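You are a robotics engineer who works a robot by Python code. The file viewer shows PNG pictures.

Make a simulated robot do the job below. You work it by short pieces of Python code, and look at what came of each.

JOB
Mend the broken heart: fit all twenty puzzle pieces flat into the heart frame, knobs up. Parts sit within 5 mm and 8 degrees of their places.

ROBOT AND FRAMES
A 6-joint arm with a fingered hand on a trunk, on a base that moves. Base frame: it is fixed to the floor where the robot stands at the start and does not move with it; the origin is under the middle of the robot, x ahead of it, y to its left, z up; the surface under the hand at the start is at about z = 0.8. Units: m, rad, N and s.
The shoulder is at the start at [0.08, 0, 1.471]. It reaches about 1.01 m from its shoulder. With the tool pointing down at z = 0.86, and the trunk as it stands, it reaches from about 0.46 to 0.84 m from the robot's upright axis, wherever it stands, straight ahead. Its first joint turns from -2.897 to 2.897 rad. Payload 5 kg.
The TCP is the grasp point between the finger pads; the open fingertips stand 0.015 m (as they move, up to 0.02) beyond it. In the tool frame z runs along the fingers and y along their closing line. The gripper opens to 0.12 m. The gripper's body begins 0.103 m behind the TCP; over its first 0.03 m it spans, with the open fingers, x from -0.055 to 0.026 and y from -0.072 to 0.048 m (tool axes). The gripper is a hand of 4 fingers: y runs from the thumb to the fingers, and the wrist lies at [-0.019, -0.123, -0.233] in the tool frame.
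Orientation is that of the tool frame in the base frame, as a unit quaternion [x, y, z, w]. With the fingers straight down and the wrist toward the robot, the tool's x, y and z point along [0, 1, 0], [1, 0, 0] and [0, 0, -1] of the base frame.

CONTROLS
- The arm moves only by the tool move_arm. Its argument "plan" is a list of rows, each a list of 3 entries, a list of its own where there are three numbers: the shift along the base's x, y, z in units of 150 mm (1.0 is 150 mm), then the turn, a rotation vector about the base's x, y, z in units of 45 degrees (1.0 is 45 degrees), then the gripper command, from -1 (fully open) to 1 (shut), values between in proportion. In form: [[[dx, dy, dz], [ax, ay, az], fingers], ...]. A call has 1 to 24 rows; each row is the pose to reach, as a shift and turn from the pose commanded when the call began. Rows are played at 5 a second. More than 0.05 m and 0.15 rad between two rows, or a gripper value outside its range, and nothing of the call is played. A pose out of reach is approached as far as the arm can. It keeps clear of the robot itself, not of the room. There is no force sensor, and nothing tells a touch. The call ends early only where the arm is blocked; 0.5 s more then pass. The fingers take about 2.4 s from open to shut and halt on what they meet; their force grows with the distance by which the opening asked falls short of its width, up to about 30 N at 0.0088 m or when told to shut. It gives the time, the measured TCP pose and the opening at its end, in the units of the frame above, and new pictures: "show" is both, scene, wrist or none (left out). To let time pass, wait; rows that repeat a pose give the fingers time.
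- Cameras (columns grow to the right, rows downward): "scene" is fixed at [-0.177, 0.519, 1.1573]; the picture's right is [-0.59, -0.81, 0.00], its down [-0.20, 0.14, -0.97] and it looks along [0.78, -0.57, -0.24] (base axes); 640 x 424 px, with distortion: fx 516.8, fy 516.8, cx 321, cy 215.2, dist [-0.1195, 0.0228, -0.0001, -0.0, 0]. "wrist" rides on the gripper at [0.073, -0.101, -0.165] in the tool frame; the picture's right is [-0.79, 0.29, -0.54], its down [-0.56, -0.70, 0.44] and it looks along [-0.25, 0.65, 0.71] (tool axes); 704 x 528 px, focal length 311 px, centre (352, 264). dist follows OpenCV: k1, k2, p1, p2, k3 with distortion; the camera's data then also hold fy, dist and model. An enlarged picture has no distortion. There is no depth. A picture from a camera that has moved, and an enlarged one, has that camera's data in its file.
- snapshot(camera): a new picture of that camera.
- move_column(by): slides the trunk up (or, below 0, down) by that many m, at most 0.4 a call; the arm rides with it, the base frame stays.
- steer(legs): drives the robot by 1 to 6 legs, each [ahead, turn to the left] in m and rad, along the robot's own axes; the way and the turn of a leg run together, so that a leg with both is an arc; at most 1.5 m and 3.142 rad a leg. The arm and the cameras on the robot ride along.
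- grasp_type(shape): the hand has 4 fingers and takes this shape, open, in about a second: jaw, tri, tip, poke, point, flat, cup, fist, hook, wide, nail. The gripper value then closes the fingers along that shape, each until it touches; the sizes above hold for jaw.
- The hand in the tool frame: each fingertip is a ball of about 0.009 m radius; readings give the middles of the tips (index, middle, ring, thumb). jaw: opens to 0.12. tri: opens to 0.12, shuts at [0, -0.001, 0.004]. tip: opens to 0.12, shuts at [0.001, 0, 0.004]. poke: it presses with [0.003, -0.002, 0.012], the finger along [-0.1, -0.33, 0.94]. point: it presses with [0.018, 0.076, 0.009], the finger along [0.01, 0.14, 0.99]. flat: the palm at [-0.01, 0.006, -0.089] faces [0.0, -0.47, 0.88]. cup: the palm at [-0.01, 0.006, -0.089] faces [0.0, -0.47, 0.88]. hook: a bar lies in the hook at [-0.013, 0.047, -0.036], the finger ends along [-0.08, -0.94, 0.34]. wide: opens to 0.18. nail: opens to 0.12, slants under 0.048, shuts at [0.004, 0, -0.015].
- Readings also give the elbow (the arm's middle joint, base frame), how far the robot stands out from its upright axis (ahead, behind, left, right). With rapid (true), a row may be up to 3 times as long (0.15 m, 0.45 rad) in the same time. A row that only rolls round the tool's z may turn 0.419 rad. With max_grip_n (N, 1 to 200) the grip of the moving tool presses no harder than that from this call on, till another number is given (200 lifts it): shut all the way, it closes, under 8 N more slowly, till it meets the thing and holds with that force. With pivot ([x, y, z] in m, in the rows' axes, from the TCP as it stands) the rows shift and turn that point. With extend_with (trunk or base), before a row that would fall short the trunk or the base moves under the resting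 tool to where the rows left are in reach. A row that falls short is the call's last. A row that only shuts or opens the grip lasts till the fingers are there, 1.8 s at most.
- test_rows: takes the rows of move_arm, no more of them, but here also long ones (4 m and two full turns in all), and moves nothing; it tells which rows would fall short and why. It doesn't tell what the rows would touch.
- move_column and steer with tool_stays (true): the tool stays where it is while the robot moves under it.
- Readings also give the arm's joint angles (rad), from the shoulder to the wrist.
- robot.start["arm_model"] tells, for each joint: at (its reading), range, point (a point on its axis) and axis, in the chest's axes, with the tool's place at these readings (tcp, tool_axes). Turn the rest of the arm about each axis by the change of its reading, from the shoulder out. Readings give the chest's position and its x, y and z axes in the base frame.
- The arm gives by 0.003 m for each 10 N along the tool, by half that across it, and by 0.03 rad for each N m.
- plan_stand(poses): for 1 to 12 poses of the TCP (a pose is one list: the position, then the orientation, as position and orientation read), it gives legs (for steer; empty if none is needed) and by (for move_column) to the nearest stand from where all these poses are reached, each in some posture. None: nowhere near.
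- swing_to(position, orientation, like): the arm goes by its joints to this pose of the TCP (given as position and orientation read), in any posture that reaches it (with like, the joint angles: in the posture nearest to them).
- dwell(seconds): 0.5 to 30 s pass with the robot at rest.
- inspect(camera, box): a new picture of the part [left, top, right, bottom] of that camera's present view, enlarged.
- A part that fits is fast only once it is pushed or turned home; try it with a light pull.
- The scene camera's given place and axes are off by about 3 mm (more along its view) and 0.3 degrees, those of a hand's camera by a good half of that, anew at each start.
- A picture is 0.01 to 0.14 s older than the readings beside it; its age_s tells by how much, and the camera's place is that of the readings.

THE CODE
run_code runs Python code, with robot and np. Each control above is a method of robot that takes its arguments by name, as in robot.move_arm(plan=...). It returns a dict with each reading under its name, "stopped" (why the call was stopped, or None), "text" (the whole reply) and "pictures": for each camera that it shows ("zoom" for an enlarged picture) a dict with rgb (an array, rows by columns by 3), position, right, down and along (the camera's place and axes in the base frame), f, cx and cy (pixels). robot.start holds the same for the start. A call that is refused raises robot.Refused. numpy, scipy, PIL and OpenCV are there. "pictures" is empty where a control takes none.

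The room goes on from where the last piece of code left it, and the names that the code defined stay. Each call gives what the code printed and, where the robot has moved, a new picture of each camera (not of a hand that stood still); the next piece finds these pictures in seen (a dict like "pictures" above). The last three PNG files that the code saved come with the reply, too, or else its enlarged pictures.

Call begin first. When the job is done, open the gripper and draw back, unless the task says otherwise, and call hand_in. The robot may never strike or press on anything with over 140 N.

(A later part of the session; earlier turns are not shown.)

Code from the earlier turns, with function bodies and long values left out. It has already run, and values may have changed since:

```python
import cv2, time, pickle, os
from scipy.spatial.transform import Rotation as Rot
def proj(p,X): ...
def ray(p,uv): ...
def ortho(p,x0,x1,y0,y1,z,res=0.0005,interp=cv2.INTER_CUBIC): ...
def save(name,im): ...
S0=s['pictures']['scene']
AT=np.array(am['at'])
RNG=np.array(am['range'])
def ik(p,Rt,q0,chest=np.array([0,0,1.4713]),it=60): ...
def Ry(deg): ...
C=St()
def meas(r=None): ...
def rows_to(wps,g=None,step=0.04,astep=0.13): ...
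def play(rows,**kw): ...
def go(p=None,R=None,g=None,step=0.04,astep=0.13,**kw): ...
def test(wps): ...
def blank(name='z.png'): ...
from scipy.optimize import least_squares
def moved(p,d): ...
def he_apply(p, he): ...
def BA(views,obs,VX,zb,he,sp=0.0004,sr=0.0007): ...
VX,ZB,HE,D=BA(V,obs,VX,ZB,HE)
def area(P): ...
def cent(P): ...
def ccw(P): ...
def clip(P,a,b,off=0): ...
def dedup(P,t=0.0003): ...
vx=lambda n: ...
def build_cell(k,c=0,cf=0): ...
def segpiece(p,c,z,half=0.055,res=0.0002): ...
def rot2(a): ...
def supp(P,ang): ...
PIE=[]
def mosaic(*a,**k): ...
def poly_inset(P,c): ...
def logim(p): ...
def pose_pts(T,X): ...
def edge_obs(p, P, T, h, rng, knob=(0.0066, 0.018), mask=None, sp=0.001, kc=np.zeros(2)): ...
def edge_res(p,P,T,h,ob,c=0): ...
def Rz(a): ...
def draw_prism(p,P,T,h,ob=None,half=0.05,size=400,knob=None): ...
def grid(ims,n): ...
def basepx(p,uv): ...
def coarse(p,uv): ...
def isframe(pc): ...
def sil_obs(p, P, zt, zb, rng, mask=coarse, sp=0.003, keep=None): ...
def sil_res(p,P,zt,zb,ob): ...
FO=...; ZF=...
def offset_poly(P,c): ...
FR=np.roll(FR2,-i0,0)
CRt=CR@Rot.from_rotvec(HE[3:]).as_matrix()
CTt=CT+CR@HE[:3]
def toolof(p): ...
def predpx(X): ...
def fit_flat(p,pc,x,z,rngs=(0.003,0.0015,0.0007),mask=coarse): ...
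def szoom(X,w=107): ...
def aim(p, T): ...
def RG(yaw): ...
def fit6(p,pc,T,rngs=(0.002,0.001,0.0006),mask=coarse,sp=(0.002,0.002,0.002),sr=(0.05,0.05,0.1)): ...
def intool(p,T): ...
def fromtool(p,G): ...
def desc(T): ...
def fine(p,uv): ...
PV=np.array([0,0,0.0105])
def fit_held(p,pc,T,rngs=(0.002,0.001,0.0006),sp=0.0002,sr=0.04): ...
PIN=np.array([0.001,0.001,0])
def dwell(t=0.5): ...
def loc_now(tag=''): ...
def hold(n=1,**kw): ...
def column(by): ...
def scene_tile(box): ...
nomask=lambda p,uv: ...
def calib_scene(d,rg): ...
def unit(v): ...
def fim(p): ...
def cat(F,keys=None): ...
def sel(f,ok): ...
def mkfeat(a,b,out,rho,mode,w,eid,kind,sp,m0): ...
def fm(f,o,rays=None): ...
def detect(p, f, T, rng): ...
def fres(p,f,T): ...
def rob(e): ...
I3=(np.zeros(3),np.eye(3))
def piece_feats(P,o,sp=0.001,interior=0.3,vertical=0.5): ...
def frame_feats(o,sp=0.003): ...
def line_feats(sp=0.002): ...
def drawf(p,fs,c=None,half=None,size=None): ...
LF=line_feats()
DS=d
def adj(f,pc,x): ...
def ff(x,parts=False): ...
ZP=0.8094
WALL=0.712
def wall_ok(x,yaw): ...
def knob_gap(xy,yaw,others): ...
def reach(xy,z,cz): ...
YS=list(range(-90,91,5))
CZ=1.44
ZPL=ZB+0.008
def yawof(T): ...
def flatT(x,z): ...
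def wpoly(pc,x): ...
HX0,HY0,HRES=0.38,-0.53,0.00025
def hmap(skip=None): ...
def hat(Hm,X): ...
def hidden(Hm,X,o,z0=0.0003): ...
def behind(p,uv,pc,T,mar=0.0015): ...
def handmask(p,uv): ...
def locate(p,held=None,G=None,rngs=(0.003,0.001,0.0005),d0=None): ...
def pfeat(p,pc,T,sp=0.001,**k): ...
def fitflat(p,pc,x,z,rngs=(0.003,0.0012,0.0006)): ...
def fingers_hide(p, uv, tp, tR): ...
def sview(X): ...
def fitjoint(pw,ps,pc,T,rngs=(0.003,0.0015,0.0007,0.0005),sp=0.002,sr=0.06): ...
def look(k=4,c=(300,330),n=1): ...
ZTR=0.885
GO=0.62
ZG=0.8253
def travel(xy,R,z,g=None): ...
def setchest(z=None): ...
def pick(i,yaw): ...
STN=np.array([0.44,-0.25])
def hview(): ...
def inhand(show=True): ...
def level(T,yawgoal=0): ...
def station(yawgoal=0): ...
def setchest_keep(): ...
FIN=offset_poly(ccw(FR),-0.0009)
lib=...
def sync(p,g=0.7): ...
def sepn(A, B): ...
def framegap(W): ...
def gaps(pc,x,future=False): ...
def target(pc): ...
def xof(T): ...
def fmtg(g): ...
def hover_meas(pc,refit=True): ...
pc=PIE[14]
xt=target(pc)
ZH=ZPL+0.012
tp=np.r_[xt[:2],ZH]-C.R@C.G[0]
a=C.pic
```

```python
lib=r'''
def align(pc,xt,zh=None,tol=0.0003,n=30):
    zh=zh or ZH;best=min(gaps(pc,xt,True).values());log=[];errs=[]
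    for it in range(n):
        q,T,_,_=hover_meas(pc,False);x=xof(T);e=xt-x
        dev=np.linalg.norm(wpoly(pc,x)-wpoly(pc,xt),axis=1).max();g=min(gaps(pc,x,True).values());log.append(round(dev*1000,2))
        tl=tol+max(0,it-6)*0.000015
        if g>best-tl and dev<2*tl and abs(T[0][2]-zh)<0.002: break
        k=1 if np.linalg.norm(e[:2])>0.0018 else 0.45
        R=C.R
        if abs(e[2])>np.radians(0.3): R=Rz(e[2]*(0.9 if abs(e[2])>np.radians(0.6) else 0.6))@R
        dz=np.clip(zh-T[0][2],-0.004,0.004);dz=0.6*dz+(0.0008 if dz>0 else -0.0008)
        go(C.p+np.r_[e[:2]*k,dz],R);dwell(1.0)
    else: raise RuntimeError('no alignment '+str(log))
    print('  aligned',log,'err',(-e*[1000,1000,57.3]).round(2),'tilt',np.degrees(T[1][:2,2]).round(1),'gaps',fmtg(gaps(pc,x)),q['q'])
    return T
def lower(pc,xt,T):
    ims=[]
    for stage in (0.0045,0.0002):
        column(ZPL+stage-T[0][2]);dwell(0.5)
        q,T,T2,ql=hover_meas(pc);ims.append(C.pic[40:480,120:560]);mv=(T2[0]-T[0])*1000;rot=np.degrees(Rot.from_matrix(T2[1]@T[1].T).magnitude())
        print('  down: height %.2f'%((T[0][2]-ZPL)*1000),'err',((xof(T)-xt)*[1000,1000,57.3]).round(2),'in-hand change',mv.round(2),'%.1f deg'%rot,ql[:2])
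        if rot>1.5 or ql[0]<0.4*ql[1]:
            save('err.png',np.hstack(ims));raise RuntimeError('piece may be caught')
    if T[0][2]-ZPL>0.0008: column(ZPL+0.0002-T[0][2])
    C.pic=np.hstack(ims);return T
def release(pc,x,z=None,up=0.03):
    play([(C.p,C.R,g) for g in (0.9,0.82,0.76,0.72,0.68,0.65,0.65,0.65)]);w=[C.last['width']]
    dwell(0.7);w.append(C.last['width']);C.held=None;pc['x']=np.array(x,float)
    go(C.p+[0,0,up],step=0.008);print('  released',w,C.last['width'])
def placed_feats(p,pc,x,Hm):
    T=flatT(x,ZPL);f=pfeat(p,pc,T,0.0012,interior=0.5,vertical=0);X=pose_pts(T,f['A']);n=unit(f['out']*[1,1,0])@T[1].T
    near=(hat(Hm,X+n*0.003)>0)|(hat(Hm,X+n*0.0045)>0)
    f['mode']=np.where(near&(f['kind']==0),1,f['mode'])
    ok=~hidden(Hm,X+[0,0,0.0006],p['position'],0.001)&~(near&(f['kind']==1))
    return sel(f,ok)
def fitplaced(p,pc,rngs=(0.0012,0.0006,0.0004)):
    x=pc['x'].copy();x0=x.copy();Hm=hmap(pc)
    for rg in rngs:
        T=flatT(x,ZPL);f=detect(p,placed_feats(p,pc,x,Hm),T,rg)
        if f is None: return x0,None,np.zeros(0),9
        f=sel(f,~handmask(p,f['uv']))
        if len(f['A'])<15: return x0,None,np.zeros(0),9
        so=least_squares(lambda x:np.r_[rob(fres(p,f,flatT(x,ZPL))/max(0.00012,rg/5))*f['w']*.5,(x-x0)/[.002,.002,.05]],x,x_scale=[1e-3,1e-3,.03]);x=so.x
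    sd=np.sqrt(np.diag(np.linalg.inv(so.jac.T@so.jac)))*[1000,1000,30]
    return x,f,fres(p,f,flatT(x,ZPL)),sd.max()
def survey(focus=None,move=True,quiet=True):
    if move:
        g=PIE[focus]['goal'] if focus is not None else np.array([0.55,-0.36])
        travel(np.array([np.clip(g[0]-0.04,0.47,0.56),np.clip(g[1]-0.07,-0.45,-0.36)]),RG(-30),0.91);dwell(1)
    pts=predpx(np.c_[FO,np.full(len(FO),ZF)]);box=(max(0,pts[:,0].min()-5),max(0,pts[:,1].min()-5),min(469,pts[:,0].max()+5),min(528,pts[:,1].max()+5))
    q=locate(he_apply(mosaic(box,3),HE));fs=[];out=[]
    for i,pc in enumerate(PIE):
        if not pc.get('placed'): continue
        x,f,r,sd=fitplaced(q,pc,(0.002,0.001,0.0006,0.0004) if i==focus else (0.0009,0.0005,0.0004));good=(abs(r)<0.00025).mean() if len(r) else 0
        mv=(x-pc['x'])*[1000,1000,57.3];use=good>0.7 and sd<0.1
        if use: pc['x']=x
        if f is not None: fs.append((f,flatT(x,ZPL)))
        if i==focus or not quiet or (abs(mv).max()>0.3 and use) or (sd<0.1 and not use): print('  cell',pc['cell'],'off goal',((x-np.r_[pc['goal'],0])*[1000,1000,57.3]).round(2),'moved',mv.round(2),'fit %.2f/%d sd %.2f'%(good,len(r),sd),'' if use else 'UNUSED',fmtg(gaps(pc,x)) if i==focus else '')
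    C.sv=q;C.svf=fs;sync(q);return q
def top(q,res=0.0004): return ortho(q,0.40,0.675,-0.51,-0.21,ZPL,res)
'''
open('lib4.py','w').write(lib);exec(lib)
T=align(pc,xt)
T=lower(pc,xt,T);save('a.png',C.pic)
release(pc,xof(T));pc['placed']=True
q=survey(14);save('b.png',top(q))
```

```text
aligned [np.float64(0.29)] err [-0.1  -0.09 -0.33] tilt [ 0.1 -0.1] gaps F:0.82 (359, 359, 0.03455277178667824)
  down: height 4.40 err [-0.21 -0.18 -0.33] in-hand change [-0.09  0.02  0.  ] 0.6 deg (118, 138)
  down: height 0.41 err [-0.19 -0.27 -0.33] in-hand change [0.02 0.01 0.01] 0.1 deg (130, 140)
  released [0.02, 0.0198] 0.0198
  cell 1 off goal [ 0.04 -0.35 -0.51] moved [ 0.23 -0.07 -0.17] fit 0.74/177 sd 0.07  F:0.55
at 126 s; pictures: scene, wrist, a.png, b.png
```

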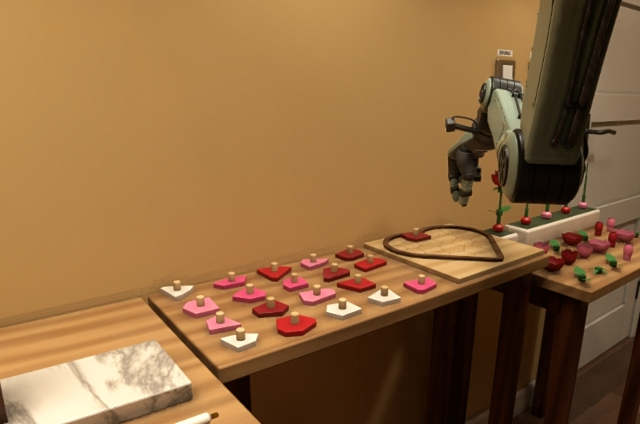

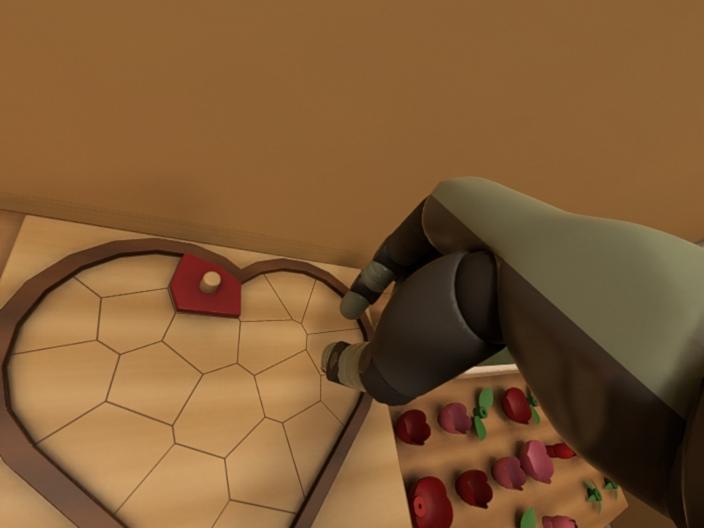

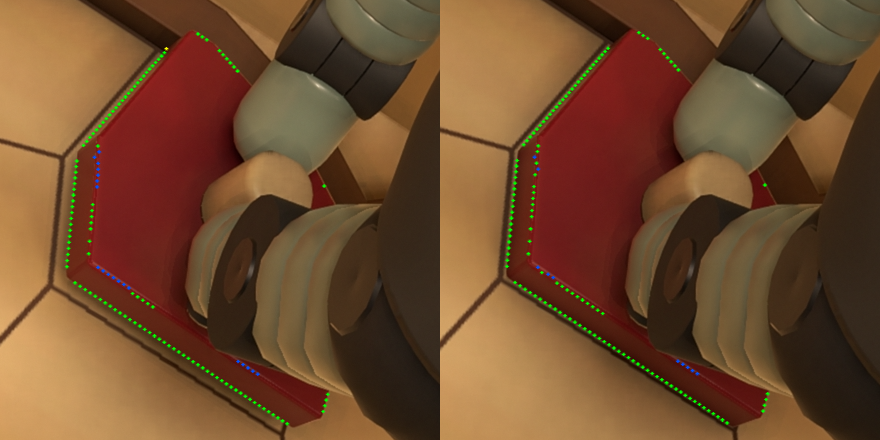

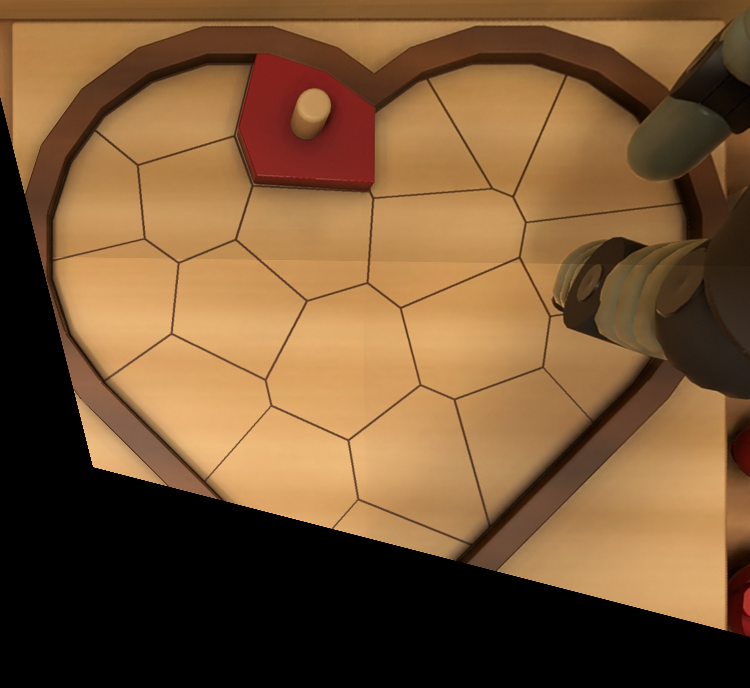

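```python
src=open('lib4.py').read().replace("f['mode']=np.where(near&(f['kind']==0),1,f['mode'])","f['mode']=np.where(near&(f['kind']==0)&~pc['isf'][f['eid']],1,f['mode'])").replace("log.append(round(dev*1000,2))","log.append(round(float(dev)*1000,2))")
open('lib4.py','w').write(src);exec(src)
lib=r'''
MID=np.array([0.4985,-0.14]);STN=np.array([0.48,-0.385])
wrap=lambda a:(a+180)%360-180
def plan(i):
    pc=PIE[i];D=wrap(-np.degrees(pc['x'][2]));best=None
    oth=[q['x'][:2] for q in PIE if q.get('placed') and q is not pc]
    for b in pc['placeY']:
        if b-5 not in pc['placeY'] or b+5 not in pc['placeY']: continue
        kg=knob_gap(pc['goal'],b,oth)
        a=b-D;a5=int(5*np.floor(a/5))
        if kg<0.003 or a5 not in pc['pickY'] or a5+5 not in pc['pickY'] or not -78<=a<=62 or not wall_ok(pc['x'][0],a): continue
        sc=abs(b+25)+0.5*abs(a+20)-2000*min(kg,0.008)
        if best is None or sc<best[0]: best=(sc,a,b)
    return D,best
def preturn(i):
    pc=PIE[i];D=wrap(-np.degrees(pc['x'][2]));c=[y for y in pc['pickY'] if -70<=y<=55]
    a=min(c) if D>0 else max(c)
    if a<-65 and a+5 in c: a+=5
    b=float(np.clip(a+D,-70,55));pick(i,a);R=RG(b)
    travel(MID-(R@C.G[0])[:2],R,0.845);dwell(0.5)
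    p=look(4,(335,340));sync(p);T=fromtool(p,C.G)
    go(C.p+[0,0,ZP+0.005-T[0][2]],step=0.008);dwell(0.5)
    p=look(4,(335,340));T=fromtool(p,C.G);column(ZP+0.0005-T[0][2])
    release(pc,xof(T));dwell(0.5);p=look(4,predpx(np.r_[pc['x'][:2],ZP]));x,f,r=fitflat(p,pc,pc['x'],ZP)
    print('  set down',x[:2],'yaw %.1f'%wrap(np.degrees(x[2])),'fit %.2f'%(abs(r)<0.0003).mean());pc['x']=x;pc['pickY']=list(range(-80,66,5));sync(p)
def station():
    pc=PIE[C.held];T=(C.p+C.R@C.G[0],C.R@C.G[1]);R=Rz(-yawof(T))@C.R
    travel(STN,R,0.849)
    for it in range(3):
        T=inhand();sync(C.lq)
        if T[1][2,2]>np.cos(np.radians(0.7)): break
        if it<2: go(R=level(T))
    return T
def place(i):
    pc=PIE[i];T=station();a=C.pic;xt=target(pc);print('  target',((xt-np.r_[pc['goal'],0])*[1000,1000,57.3]).round(2),fmtg(gaps(pc,xt,True)))
    R=Rz(xt[2]-yawof(T))@C.R;tp=np.r_[xt[:2],ZH]-R@C.G[0];yaw=np.degrees(np.arctan2(R[1,1],R[0,1]))
    assert wall_ok(tp[0]-0.003,yaw) and knob_gap(xt[:2],yaw,[q['x'][:2] for q in PIE if q.get('placed')])>0.001,yaw
    travel(tp[:2],R,tp[2]+0.024);dwell(0.7)
    q,T,_,_=hover_meas(pc,False);e=xt-xof(T)
    go(C.p+np.r_[e[:2]*0.8,ZH-T[0][2]],step=0.007);dwell(1)
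    T=align(pc,xt);T=lower(pc,xt,T);b=C.pic
    release(pc,xof(T));pc['placed']=True;q=survey(i)
    C.out=(a,b,top(q));keep()
def keep(): pickle.dump(dict(PIE=PIE,VX=VX,ZB=ZB,HE=HE,FO=FO,FR=FR,DS=DS,CTt=CTt,CRt=CRt),open('state.pkl','wb'))
def do(i):
    t0=time.time();setchest();D,b=plan(i)
    for k in range(2):
        if b is None: preturn(i);setchest();D,b=plan(i)
    print('piece',i,'cell',PIE[i]['cell'],'turn %.0f'%D,'pick %.0f place %.0f'%b[1:])
    pick(i,round(b[1],1));place(i);print('  took %.0f s'%(time.time()-t0),'chest',C.last['chest position'][2])
def show():
    a,b,c=C.out;save('a.png',np.hstack([a,b[:422,440:]]));save('b.png',c)
'''
open('lib5.py','w').write(lib);exec(lib)
src=open('lib2.py').read();j0=src.index('def inhand');j1=src.index('def level');exec(src[j0:j1].replace("C.G=G\n","C.G=G;C.lq=q\n"))
survey(14,move=False)
do(10);show()
```

```text
cell 1 off goal [ 0.1  -0.38 -0.55] moved [ 0.05 -0.02 -0.04] fit 0.88/179 sd 0.06  F:0.47
piece 10 cell 2 turn 15 pick -40 place -25
pick 10 yaw -40.4 seen off [-1.8 -1.4  0.2] fit 1.00 of 124 aim [1.  1.2 0. ]
  tries 2 off [ 0.2 -0.7 -0. ] z 0.8265 width 0.0056 in tool [ 0.9 -1.1 16.5] fit 1.00
  lifted [492.86 224.47 833.21] mm, tilt [ 0.22 -0.72] yaw -12.42 (93, 93, 0, 0)
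  in hand [ 479.   -387.13  831.43] mm, tilt [1.43 0.07] yaw -2.14 (86, 103, 108, 135) loc (415, 415, 0.049454701331021) dG [ 0.14 -0.3  -0.67]
  in hand [ 479.11 -386.44  832.34] mm, tilt [-0.06 -0.33] yaw -0.14 (85, 99, 112, 135) loc (430, 430, 0.05054422188891074) dG [-0.01 -0.01 -0.02]
  target [-0.07 -0.28  0.  ] F:1.05 -4:0.74 -16:1.15 -17:0.85 1:0.77
  aligned [2.0, 0.44, 0.55, 0.49, 0.5, 1.06, 0.55, 0.22] err [-0.12 -0.12 -0.12] tilt [-0.1 -0.3] gaps F:1.22 1:0.92 (299, 299, 0.04109289541796868)
  down: height 4.07 err [-0.77  0.24 -0.13] in-hand change [-0.01 -0.07  0.01] 0.3 deg (52, 95)
  down: height 0.82 err [-0.71  0.07 -0.13] in-hand change [ 0.   -0.07  0.01] 0.4 deg (57, 78)
  released [0.024, 0.024] 0.024
  cell 2 off goal [ 0.9  -1.   -1.85] moved [ 1.68 -0.79 -1.72] fit 0.97/136 sd 0.07  F:0.51 1:1.22
  took 123 s chest 1.426
at 172 s; pictures: scene, wrist, a.png, b.png
```

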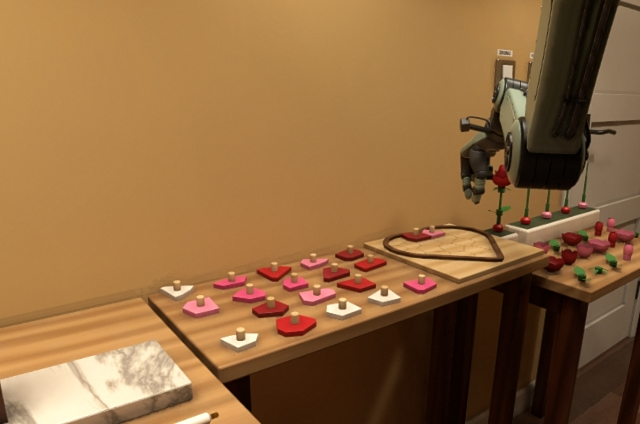

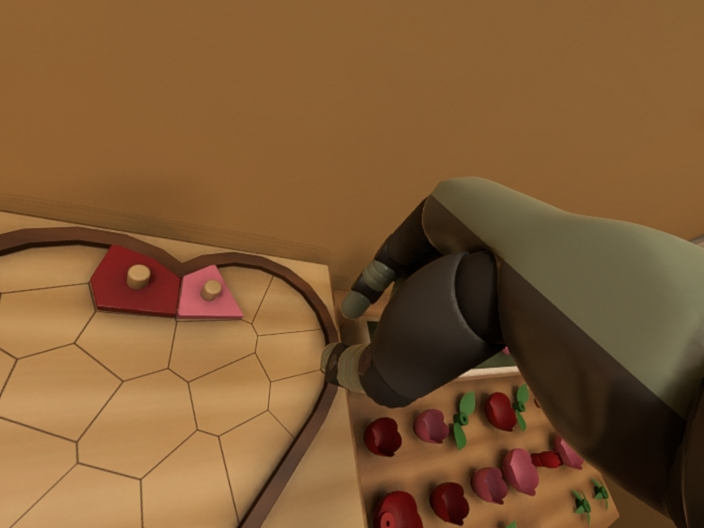

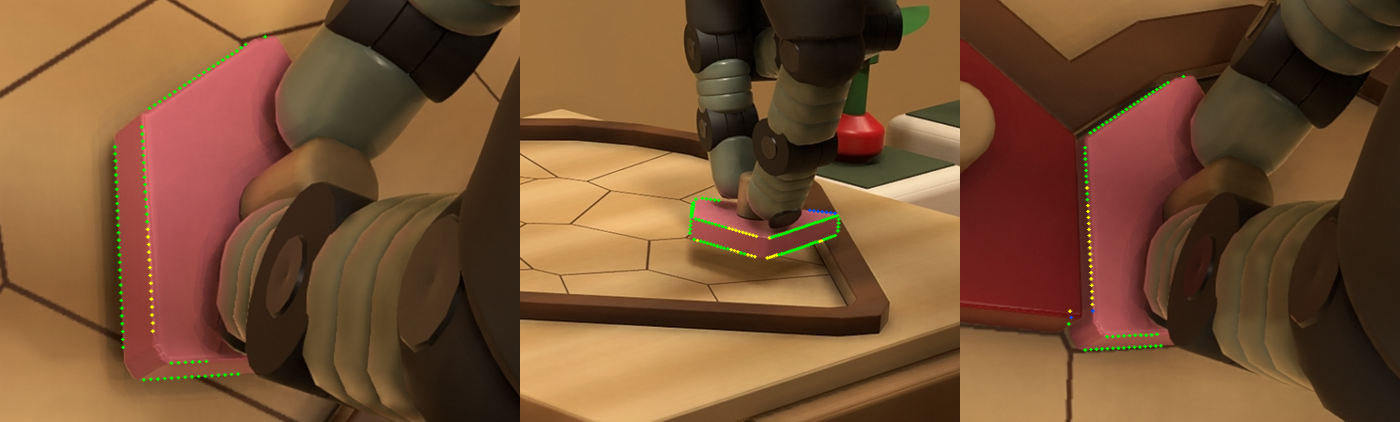

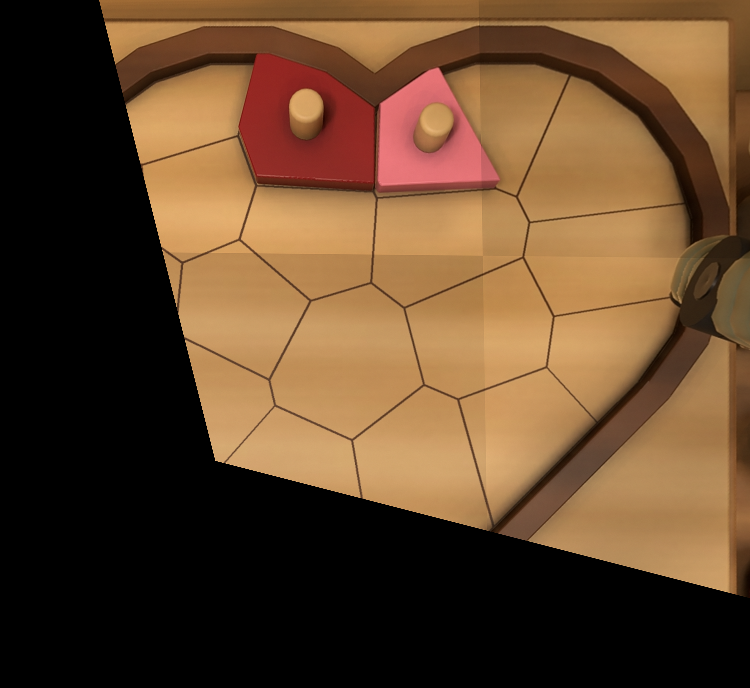

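```python
setchest();travel([0.56,-0.40],RG(-25),0.875);dwell(1)
def tpos():
    q=locate(hview());P,R=toolof(q);return np.r_[P*1000,np.degrees(Rot.from_matrix(R@RG(-25).T).as_rotvec())]
for rep in range(5):
    go(C.p+np.array([0.001*(-1)**rep,0.001,0.0]));dwell(1.0);a=tpos();out=[]
    for by in (-0.002,-0.003,-0.005,0.010):
        column(by);dwell(0.7);b=tpos();d=b-a;d[2]-=by*1000;out.append(d[:3].round(2));a=b
    print(*out)
blank()
```

```text
[ 0.06 -0.12 -0.1 ] [ 0.02 -0.18  0.18] [ 0.03 -0.13  0.17] [ 0.04 -0.1  -0.65]
[-0.74  0.26  0.07] [ 0.07 -0.2   0.18] [ 0.05 -0.19  0.04] [ 0.06 -0.08 -0.58]
[ 0.62  0.7  -0.12] [-0.   -0.1  -0.11] [-0.69  0.17  0.36] [ 0.12 -0.22 -0.16]
[ 0.05 -0.12 -0.13] [-0.22  0.03  0.15] [0.65 0.62 0.16] [-0.18 -0.09 -0.12]
[ 0.06 -0.1  -0.12] [ 0.03 -0.19  0.1 ] [-0.33  0.2   0.14] [ 0.38  0.12 -0.12]
at 210 s; pictures: scene, wrist, z.png
```

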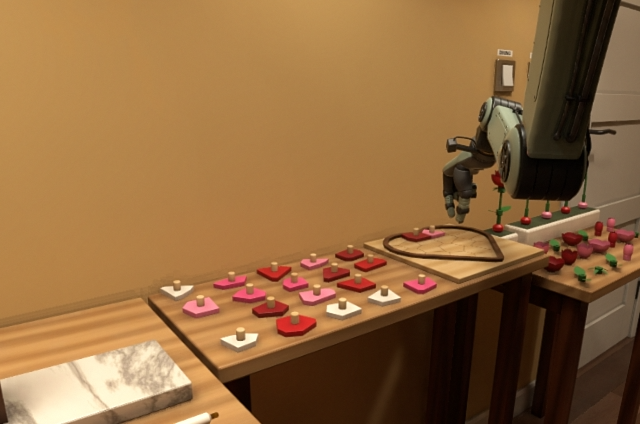

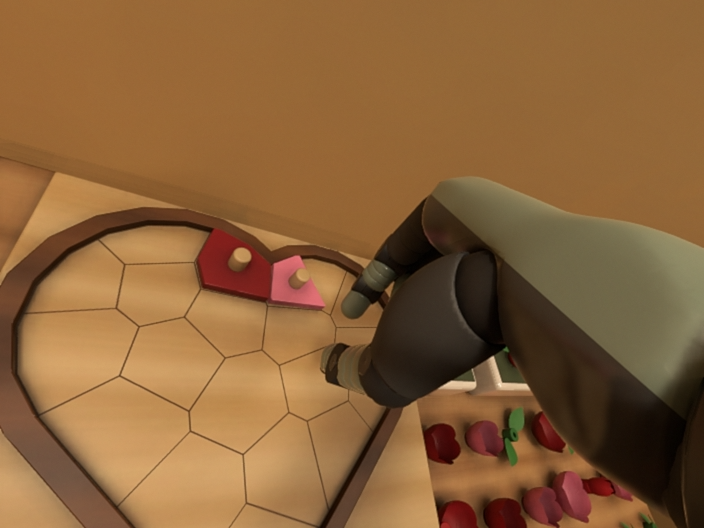

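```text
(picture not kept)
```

```python
setchest();i=13;pc=PIE[i]
pick(i,50);R=RG(-30)
travel(MID-(R@C.G[0])[:2],R,0.845);dwell(0.5)
p=look(4,(335,340));sync(p);T=fromtool(p,C.G)
go(C.p+[0,0,ZP+0.005-T[0][2]],step=0.008);dwell(0.5)
p=look(4,(335,340));T=fromtool(p,C.G);column(ZP+0.0005-T[0][2]);dwell(1)
pref=look(4,(335,340));x=xof(fromtool(pref,C.G))
def rel(tag):
    global x
    p=look(4,(335,340));p.update({k:pref[k] for k in ('position','right','down','along')})
    x,f,r=fitflat(p,pc,x,ZP);G=intool(p,flatT(x,ZP))
    print(tag,'t %.1f'%C.last['clock'],'in tool',(G[0][:2]*1000).round(2),'yaw %.2f'%np.degrees(x[2]),'w',C.last['width'],C.last['fingertips'][0],C.last['fingertips'][3],'fit %.2f'%(abs(r)<0.0003).mean());return p
rel('held 8N')
go(g=0.62);rel('open direct');dwell(1);rel('  dwell')
for F in (3,3,8,2):
    go(g=1,max_grip_n=F);rel('shut %dN'%F);dwell(1);rel('  dwell')
    go(g=0.62);rel('open direct');dwell(1);p=rel('  dwell')
pc['x']=x;C.held=None
save('a.png',p['rgb'])
```

```text
pick 13 yaw 50 seen off [ 0.6  2.2 -0.2] fit 0.90 of 144 aim [-0.1  3.1  0. ]
  tries 3 off [-0.2  1.   0. ] z 0.8256 width 0.0073 in tool [ 0.8  1.6 16.7] fit 0.93
  lifted [499.04 -50.93 831.91] mm, tilt [-1.58 -0.21] yaw 133.63 (117, 122, 0, 0)
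held 8N t 228.4 in tool [0.83 2.53] yaw 50.69 w 0.008 [0.0018, 0.013, 0.0055] [0.0015, -0.0137, 0.0033] fit 0.99
open direct t 229.9 in tool [1.42 0.76] yaw 51.47 w 0.0244 [0.0008, 0.0201, 0.0054] [-0.0002, -0.0216, 0.0034] fit 1.00
  dwell t 230.9 in tool [1.42 0.78] yaw 51.47 w 0.0244 [0.0008, 0.0201, 0.0054] [-0.0002, -0.0216, 0.0034] fit 1.00
shut 3N t 232.2 in tool [ 1.86 -0.31] yaw 52.62 w 0.0067 [0.0015, 0.0125, 0.0056] [-0.0007, -0.0162, 0.0037] fit 1.00
  dwell t 233.2 in tool [ 1.82 -0.37] yaw 52.70 w 0.0065 [0.0015, 0.0125, 0.0056] [-0.0007, -0.0162, 0.0037] fit 1.00
open direct t 234.8 in tool [ 1.68 -0.26] yaw 52.81 w 0.024 [0.0016, 0.0214, 0.0047] [0.0004, -0.022, 0.004] fit 1.00
  dwell t 235.8 in tool [ 1.68 -0.31] yaw 52.82 w 0.0242 [0.0016, 0.0214, 0.0047] [0.0004, -0.022, 0.004] fit 1.00
shut 3N t 237.1 in tool [1.87 1.94] yaw 53.81 w 0.0084 [0.002, 0.0142, 0.0051] [-0.0007, -0.0138, 0.0046] fit 1.00
  dwell t 238.1 in tool [1.95 1.67] yaw 54.19 w 0.0071 [0.002, 0.0142, 0.0051] [-0.0007, -0.0138, 0.0046] fit 1.00
open direct t 239.5 in tool [1.8  1.61] yaw 54.51 w 0.0199 [0.0009, 0.0209, 0.0054] [0.0001, -0.02, 0.0042] fit 1.00
  dwell t 240.5 in tool [1.81 1.56] yaw 54.50 w 0.0201 [0.0009, 0.0209, 0.0054] [-0.0003, -0.0216, 0.0041] fit 1.00
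shut 8N t 241.8 in tool [1.49 1.42] yaw 55.96 w 0.0087 [0.0017, 0.013, 0.0049] [-0.0006, -0.014, 0.0028] fit 1.00
  dwell t 242.8 in tool [1.43 1.3 ] yaw 55.79 w 0.0084 [0.0017, 0.013, 0.0049] [-0.0006, -0.014, 0.0028] fit 0.93
open direct t 244.3 in tool [1.56 0.87] yaw 55.51 w 0.0238 [0.001, 0.0218, 0.0044] [0.0006, -0.022, 0.0027] fit 1.00
  dwell t 245.3 in tool [1.57 0.86] yaw 55.51 w 0.024 [0.001, 0.0218, 0.0044] [0.0006, -0.022, 0.0027] fit 1.00
shut 2N t 246.6 in tool [ 1.61 -0.48] yaw 56.19 w 0.0087 [0.0021, 0.0118, 0.0051] [0.0003, -0.0163, 0.0027] fit 1.00
  dwell t 247.6 in tool [ 1.62 -0.61] yaw 56.29 w 0.0086 [0.0021, 0.0118, 0.0051] [0.0003, -0.0163, 0.0027] fit 1.00
open direct t 249.3 in tool [ 1.58 -0.68] yaw 56.23 w 0.024 [0.0009, 0.0201, 0.0048] [0.0004, -0.0224, 0.0047] fit 1.00
  dwell t 250.3 in tool [ 1.56 -0.7 ] yaw 56.22 w 0.0246 [0.0009, 0.0201, 0.0048] [0.0004, -0.0224, 0.0047] fit 1.00
at 250 s; pictures: scene, wrist, a.png
```

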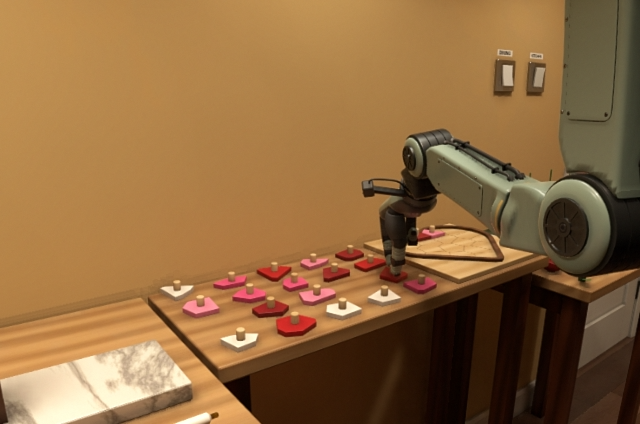

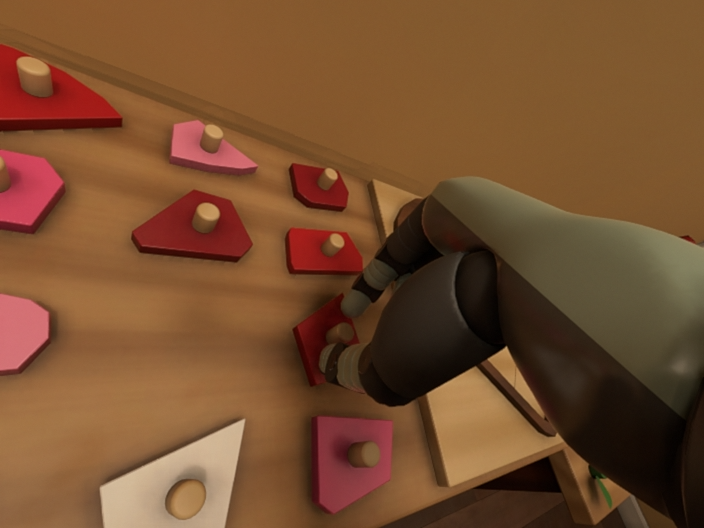

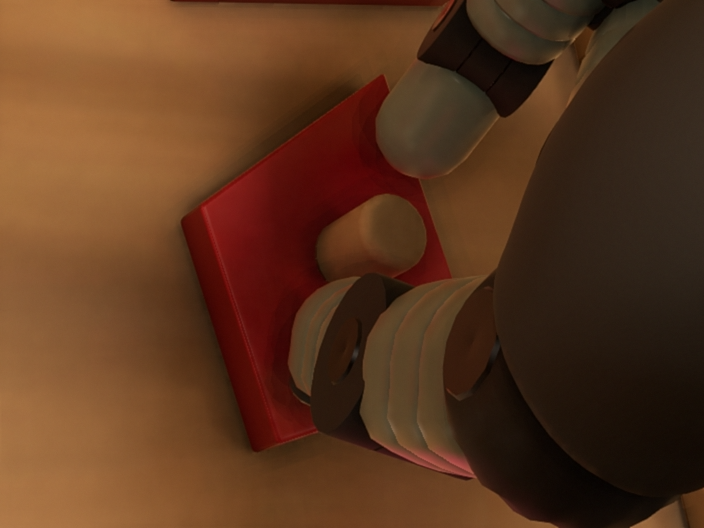

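```python
go(C.p+[0,0,0.03],step=0.008)
PIE[13]['pickY']=list(range(-80,66,5));MID=np.array([0.4985,-0.048]);PIN=np.array([0.0015,0.0005,0]);GRIP=3
lib=r'''
def pick(i,yaw):
    pc=PIE[i];R=RG(yaw);inh=bool(pc.get('placed'));z=ZPL if inh else pc.get('z',ZP);dz=z-ZP
    assert wall_ok(pc['x'][0],yaw)
    def see(x,rngs=(0.003,0.0012,0.0006)):
        if inh:
            q=locate(hview());p=moved(look(4,predpx(np.r_[x[:2],z])),q['d']);return p,x,None,np.zeros(50)
        p=look(4,predpx(np.r_[x[:2],z]));return (p,)+fitflat(p,pc,x,z,rngs)
    travel(pc['x'][:2]-(R@PIN)[:2],R,0.853+dz,g=GO);dwell(0.5)
    p,x,f,r=see(pc['x'],(0.004,0.002,0.001,0.0006));sync(p,0.6)
    good=(abs(r)<0.0003).mean();e=aim(p,flatT(x,z))
    print('pick',i,'yaw',yaw,'seen off',((x-pc['x'])*[1000,1000,57.3]).round(1),'fit %.2f of %d'%(good,len(r)),'aim',(e*1000).round(1))
    if good<0.6 or np.linalg.norm(e)>0.007: save('err.png',drawf(p,[(f,flatT(x,z))]));raise RuntimeError('piece not seen well')
    t=C.p+e*0.8
    if np.linalg.norm(e)>0.002: go(t);t=C.p.copy()
    t[2]=ZG+dz+0.001;go(t,step=0.009)
    for it in range(8):
        dwell(0.5);p,x,f,r=see(x);e=aim(p,flatT(x,z));et=R.T@e;zt=toolof(p)[0][2] if inh else 0.5*toolof(p)[0][2]+0.25*(C.p[2]+meas()[0][2])
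        if abs(et[0])<0.0007 and abs(et[1])<(0.0007 if inh else 0.0013): break
        go(C.p+e*0.6+[0,0,0.0008*(-1)**it])
    if abs(zt-ZG-dz)>0.0007: column(ZG+dz-zt)
    r=go(g=1,max_grip_n=GRIP);dwell(0.5)
    p=moved(look(4,(335,340)),locate(hview())['d']) if inh else look(4,(335,340))
    x2,f,rr=fitflat(p,pc,x,z,(0.0015,0.0008,0.0005) if inh else (0.003,0.0012,0.0006));G=intool(p,flatT(x2,z));pc['x']=x2;pc['placed']=False
    print('  tries',it+1,'off',(et*1000).round(1),'z %.4f'%zt,'width',C.last['width'],'in tool',(G[0]*1000).round(1),'fit %.2f'%(abs(rr)<0.0003).mean())
    if not 0.003<C.last['width']<0.016: raise RuntimeError('odd width')
    if inh: column(0.012);go(C.p+[0,0,0.016],step=0.008)
    else: go(C.p+[0,0,0.024],step=0.008)
    dwell(0.5)
    p=look(4,(335,340));T0=fromtool(p,G);T,fw,_,q=fitjoint(p,None,pc,T0,sp=0.0003,sr=0.05)
    print('  lifted',desc(T),q);C.G=intool(p,T);C.held=i;C.pic=drawf(p,[(fw,T)])
    if q[0]<0.5*q[1] or T[1][2,2]<0.99: save('err.png',C.pic);raise RuntimeError('odd hold')
def release(pc,x,z=None,up=0.03):
    go(g=0.64);dwell(0.5);w=C.last['width'];C.held=None;pc['x']=np.array(x,float)
    if w<0.016: raise RuntimeError('pinch did not open')
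    go(C.p+[0,0,up],step=0.008)
'''
open('lib6.py','w').write(lib);exec(lib)
PIE[10]['pickY']=PIE[10]['placeY']
setchest();pick(10,-15);place(10);show()
```

```text
pick 10 yaw -15 seen off [0. 0. 0.] fit 1.00 of 50 aim [ 0.5 -1.   0. ]
  tries 2 off [-0.1 -0.4 -0. ] z 0.8388 width 0.0107 in tool [ 0.3  1.6 16.4] fit 0.84
  lifted [ 621.74 -380.84  848.57] mm, tilt [ 0.6  -0.81] yaw -1.20 (71, 99, 0, 0)
  in hand [ 483.31 -383.87  835.1 ] mm, tilt [1.4  1.19] yaw 0.71 (100, 100, 98, 114) loc (425, 425, 0.053923294520357434) dG [ 0.41 -0.44 -0.92]
  in hand [ 484.18 -384.55  833.6 ] mm, tilt [-2.38  0.37] yaw -1.86 (100, 100, 104, 117) loc (431, 431, 0.0546954524345411) dG [-0.07  0.63  0.81]
  in hand [ 482.98 -384.47  834.17] mm, tilt [-0.6   0.08] yaw -0.37 (100, 100, 102, 119) loc (419, 420, 0.056762780772470135) dG [ 0.04 -0.07 -0.17]
  target [-0.07 -0.28 -0.  ] F:1.06 -4:0.74 -16:1.15 -17:0.85 1:0.79
  aligned [1.46, 1.48, 0.7, 0.8, 0.22] err [-0.17  0.01  0.14] tilt [-0.4  0. ] gaps F:1.19 1:0.75 (355, 359, 0.04027557066999174)
  down: height 4.65 err [-0.07 -0.27  0.14] in-hand change [-0.04  0.   -0.  ] 0.6 deg (62, 98)
  down: height 0.47 err [-0.06 -0.33  0.14] in-hand change [-0.05 -0.05  0.  ] 0.9 deg (45, 74)
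  cell 2 off goal [-0.01 -1.33  1.27] moved [ 0.12 -0.72  1.14] fit 0.99/136 sd 0.07  F:1.07 1:1.56
at 288 s; pictures: scene, wrist, a.png, b.png
```

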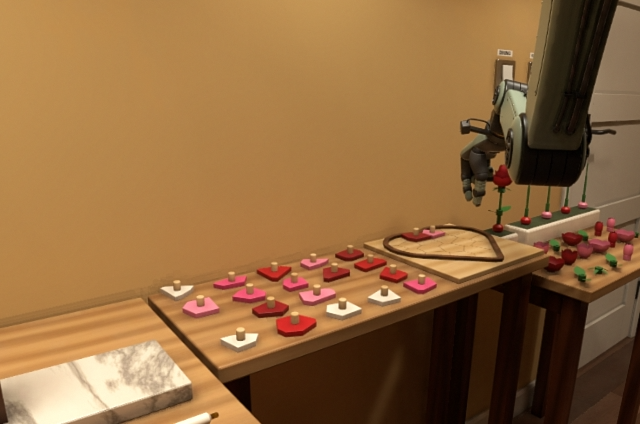

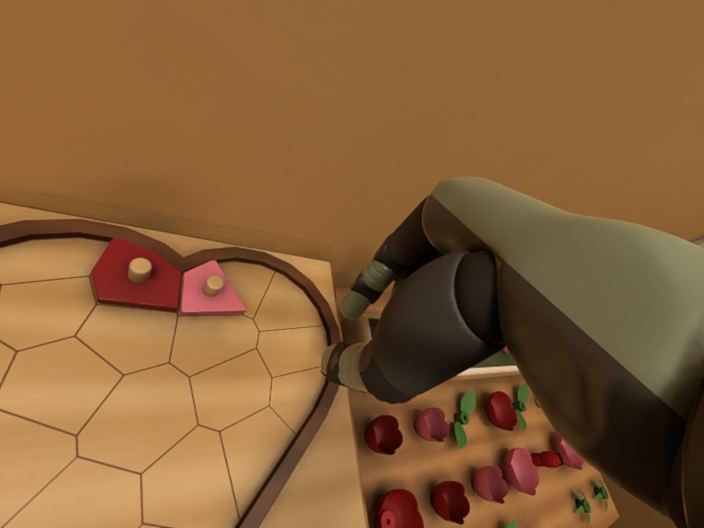

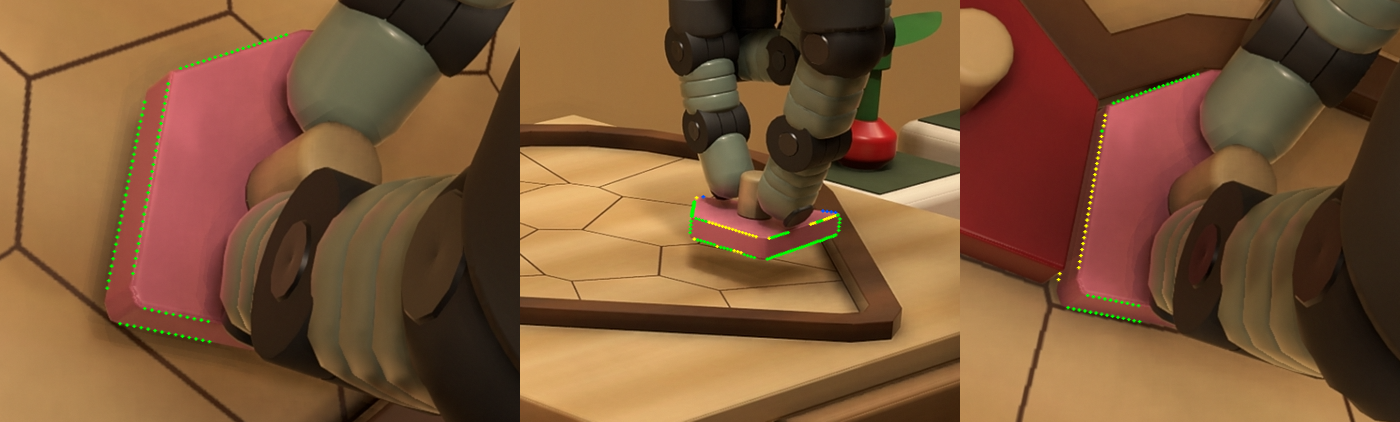

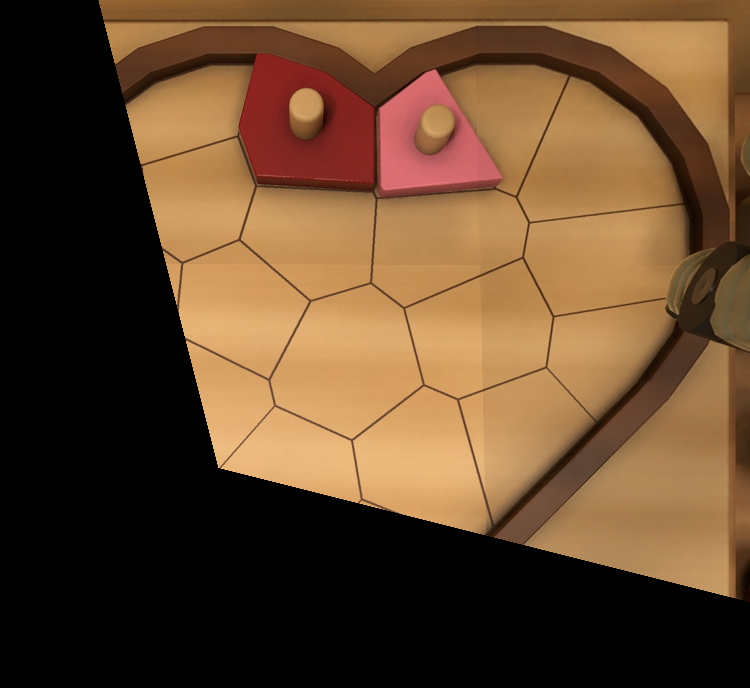

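```python
from scipy.optimize import minimize
BYC={pc['cell']:i for i,pc in enumerate(PIE)}
ORDER=[1,2,3,4,5,6,7,0,13,12,11,10,9,8,14,16,17,15,19,18]
def nm(f,n=3,s=0.4): return minimize(f,np.zeros(n),method='Nelder-Mead',options=dict(initial_simplex=np.r_[np.zeros((1,n)),np.eye(n)*s],xatol=0.01,fatol=0.001)).x
def softmin(v,t=0.0002): v=np.array(v);m=v.min();return m-t*np.log(np.exp(-(v-m)/t).sum())
US=np.array([.001,.001,np.radians(1)])
for k,c in enumerate(ORDER):
    pc=PIE[BYC[c]];x0=np.r_[pc['goal'],0];nb=[q for q in PIE if q is not pc and sepn(wpoly(pc,x0),wpoly(q,np.r_[q['goal'],0]))<0.002]
    old=[q for q in nb if ORDER.index(q['cell'])<k];new=[q for q in nb if ORDER.index(q['cell'])>k]
    def gg(u):
        W=wpoly(pc,x0+u*US);return [framegap(W)]+[sepn(W,wpoly(q,q['xp'])) for q in old],[sepn(W,wpoly(q,np.r_[q['goal'],0])) for q in new]
    def f(u):
        a,b=gg(u);return 20*sum(max(0,0.3-v*1000)**2 for v in a)-(softmin(b,0.0003)*1000 if b else 0)+0.15*(u[0]**2+u[1]**2)+1.5*u[2]**2+10*max(0,np.hypot(u[0],u[1])-1.4)**2
    u=nm(f);pc['xp']=x0+u*US;a,b=gg(u)
    print(c,u.round(2),'placed',[(q['cell'],round(v*1000,1)) for q,v in zip(old,a[1:])],'F %.1f'%(a[0]*1000),'later',[(q['cell'],round(v*1000,1)) for q,v in zip(new,b)])
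```

```text
1 [ 0.31 -0.09 -0.  ] placed [] F 0.6 later [(0, np.float64(0.9)), (14, np.float64(1.1)), (2, np.float64(0.9)), (15, np.float64(1.3))]
2 [0.32 0.16 0.  ] placed [(1, np.float64(0.7))] F 0.5 later [(3, np.float64(0.9)), (15, np.float64(0.9)), (16, np.float64(1.3))]
3 [ 0.56  0.24 -0.  ] placed [(2, np.float64(1.0))] F 0.3 later [(4, np.float64(1.4)), (16, np.float64(1.4))]
4 [ 0.55 -0.29  0.  ] placed [(3, np.float64(1.4))] F 0.3 later [(5, np.float64(1.5)), (16, np.float64(1.4))]
5 [ 0.57 -0.46 -0.  ] placed [(4, np.float64(0.9))] F 0.3 later [(6, np.float64(1.4)), (17, np.float64(1.6)), (16, np.float64(1.3))]
6 [ 0.79 -0.91  0.  ] placed [(5, np.float64(0.8))] F 0.3 later [(17, np.float64(1.7)), (7, np.float64(2.1))]
7 [-0.22 -0.64  0.  ] placed [(6, np.float64(1.8))] F 0.3 later [(17, np.float64(1.4)), (8, np.float64(1.5))]
0 [ 0.62 -0.26 -0.  ] placed [(1, np.float64(0.8))] F 0.3 later [(14, np.float64(1.5)), (13, np.float64(1.6))]
13 [0.37 0.49 0.  ] placed [(0, np.float64(1.6))] F 0.3 later [(12, np.float64(1.4)), (14, np.float64(1.4))]
12 [ 0.    0.61 -0.  ] placed [(13, np.float64(1.3))] F 0.3 later [(14, np.float64(1.3)), (19, np.float64(1.5)), (11, np.float64(1.3))]
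11 [-0.04  0.73 -0.  ] placed [(12, np.float64(0.9))] F 0.3 later [(10, np.float64(1.5)), (18, np.float64(1.7)), (19, np.float64(1.3))]
10 [-0.04  0.82  0.  ] placed [(11, np.float64(0.9))] F 0.3 later [(8, np.float64(1.8)), (9, np.float64(1.5)), (18, np.float64(1.3))]
9 [-0.61  0.16 -0.  ] placed [(10, np.float64(1.8))] F 0.3 later [(8, np.float64(1.6))]
8 [-1.13  0.26 -0.  ] placed [(10, np.float64(1.3)), (9, np.float64(0.4)), (7, np.float64(2.1))] F 0.3 later [(17, np.float64(2.1)), (18, np.float64(1.7))]
14 [0.88 1.11 0.  ] placed [(0, np.float64(0.3)), (12, np.float64(1.4)), (1, np.float64(1.9)), (13, np.float64(0.4))] F 22.6 later [(15, np.float64(2.3)), (19, np.float64(2.2))]
16 [ 0.89 -0.69 -0.  ] placed [(3, np.float64(0.3)), (4, np.float64(0.4)), (5, np.float64(0.8)), (2, np.float64(0.4))] F 33.9 later [(17, np.float64(1.5)), (15, np.float64(1.6)), (18, np.float64(2.1))]
17 [ 0.16 -1.4   0.  ] placed [(6, np.float64(0.4)), (8, np.float64(2.8)), (5, np.float64(0.3)), (16, np.float64(1.9)), (7, np.float64(1.0))] F 31.2 later [(18, np.float64(2.3))]
15 [ 0.96 -0.21  0.  ] placed [(14, np.float64(2.2)), (2, np.float64(0.3)), (16, np.float64(1.4)), (1, np.float64(0.3))] F 31.1 later [(18, np.float64(1.8)), (19, np.float64(1.8))]
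19 [ 0.81  1.17 -0.  ] placed [(12, np.float64(0.3)), (14, np.float64(1.0)), (15, np.float64(2.0)), (11, np.float64(1.5))] F 34.5 later [(18, np.float64(2.4))]
18 [0. 0. 0.] placed [(17, np.float64(2.3)), (10, np.float64(1.3)), (8, np.float64(1.7)), (15, np.float64(1.8)), (16, np.float64(2.1)), (19, np.float64(2.4)), (11, np.float64(1.7))] F 42.8 later []
at 288 s; pictures: none, as the robot has not moved
```

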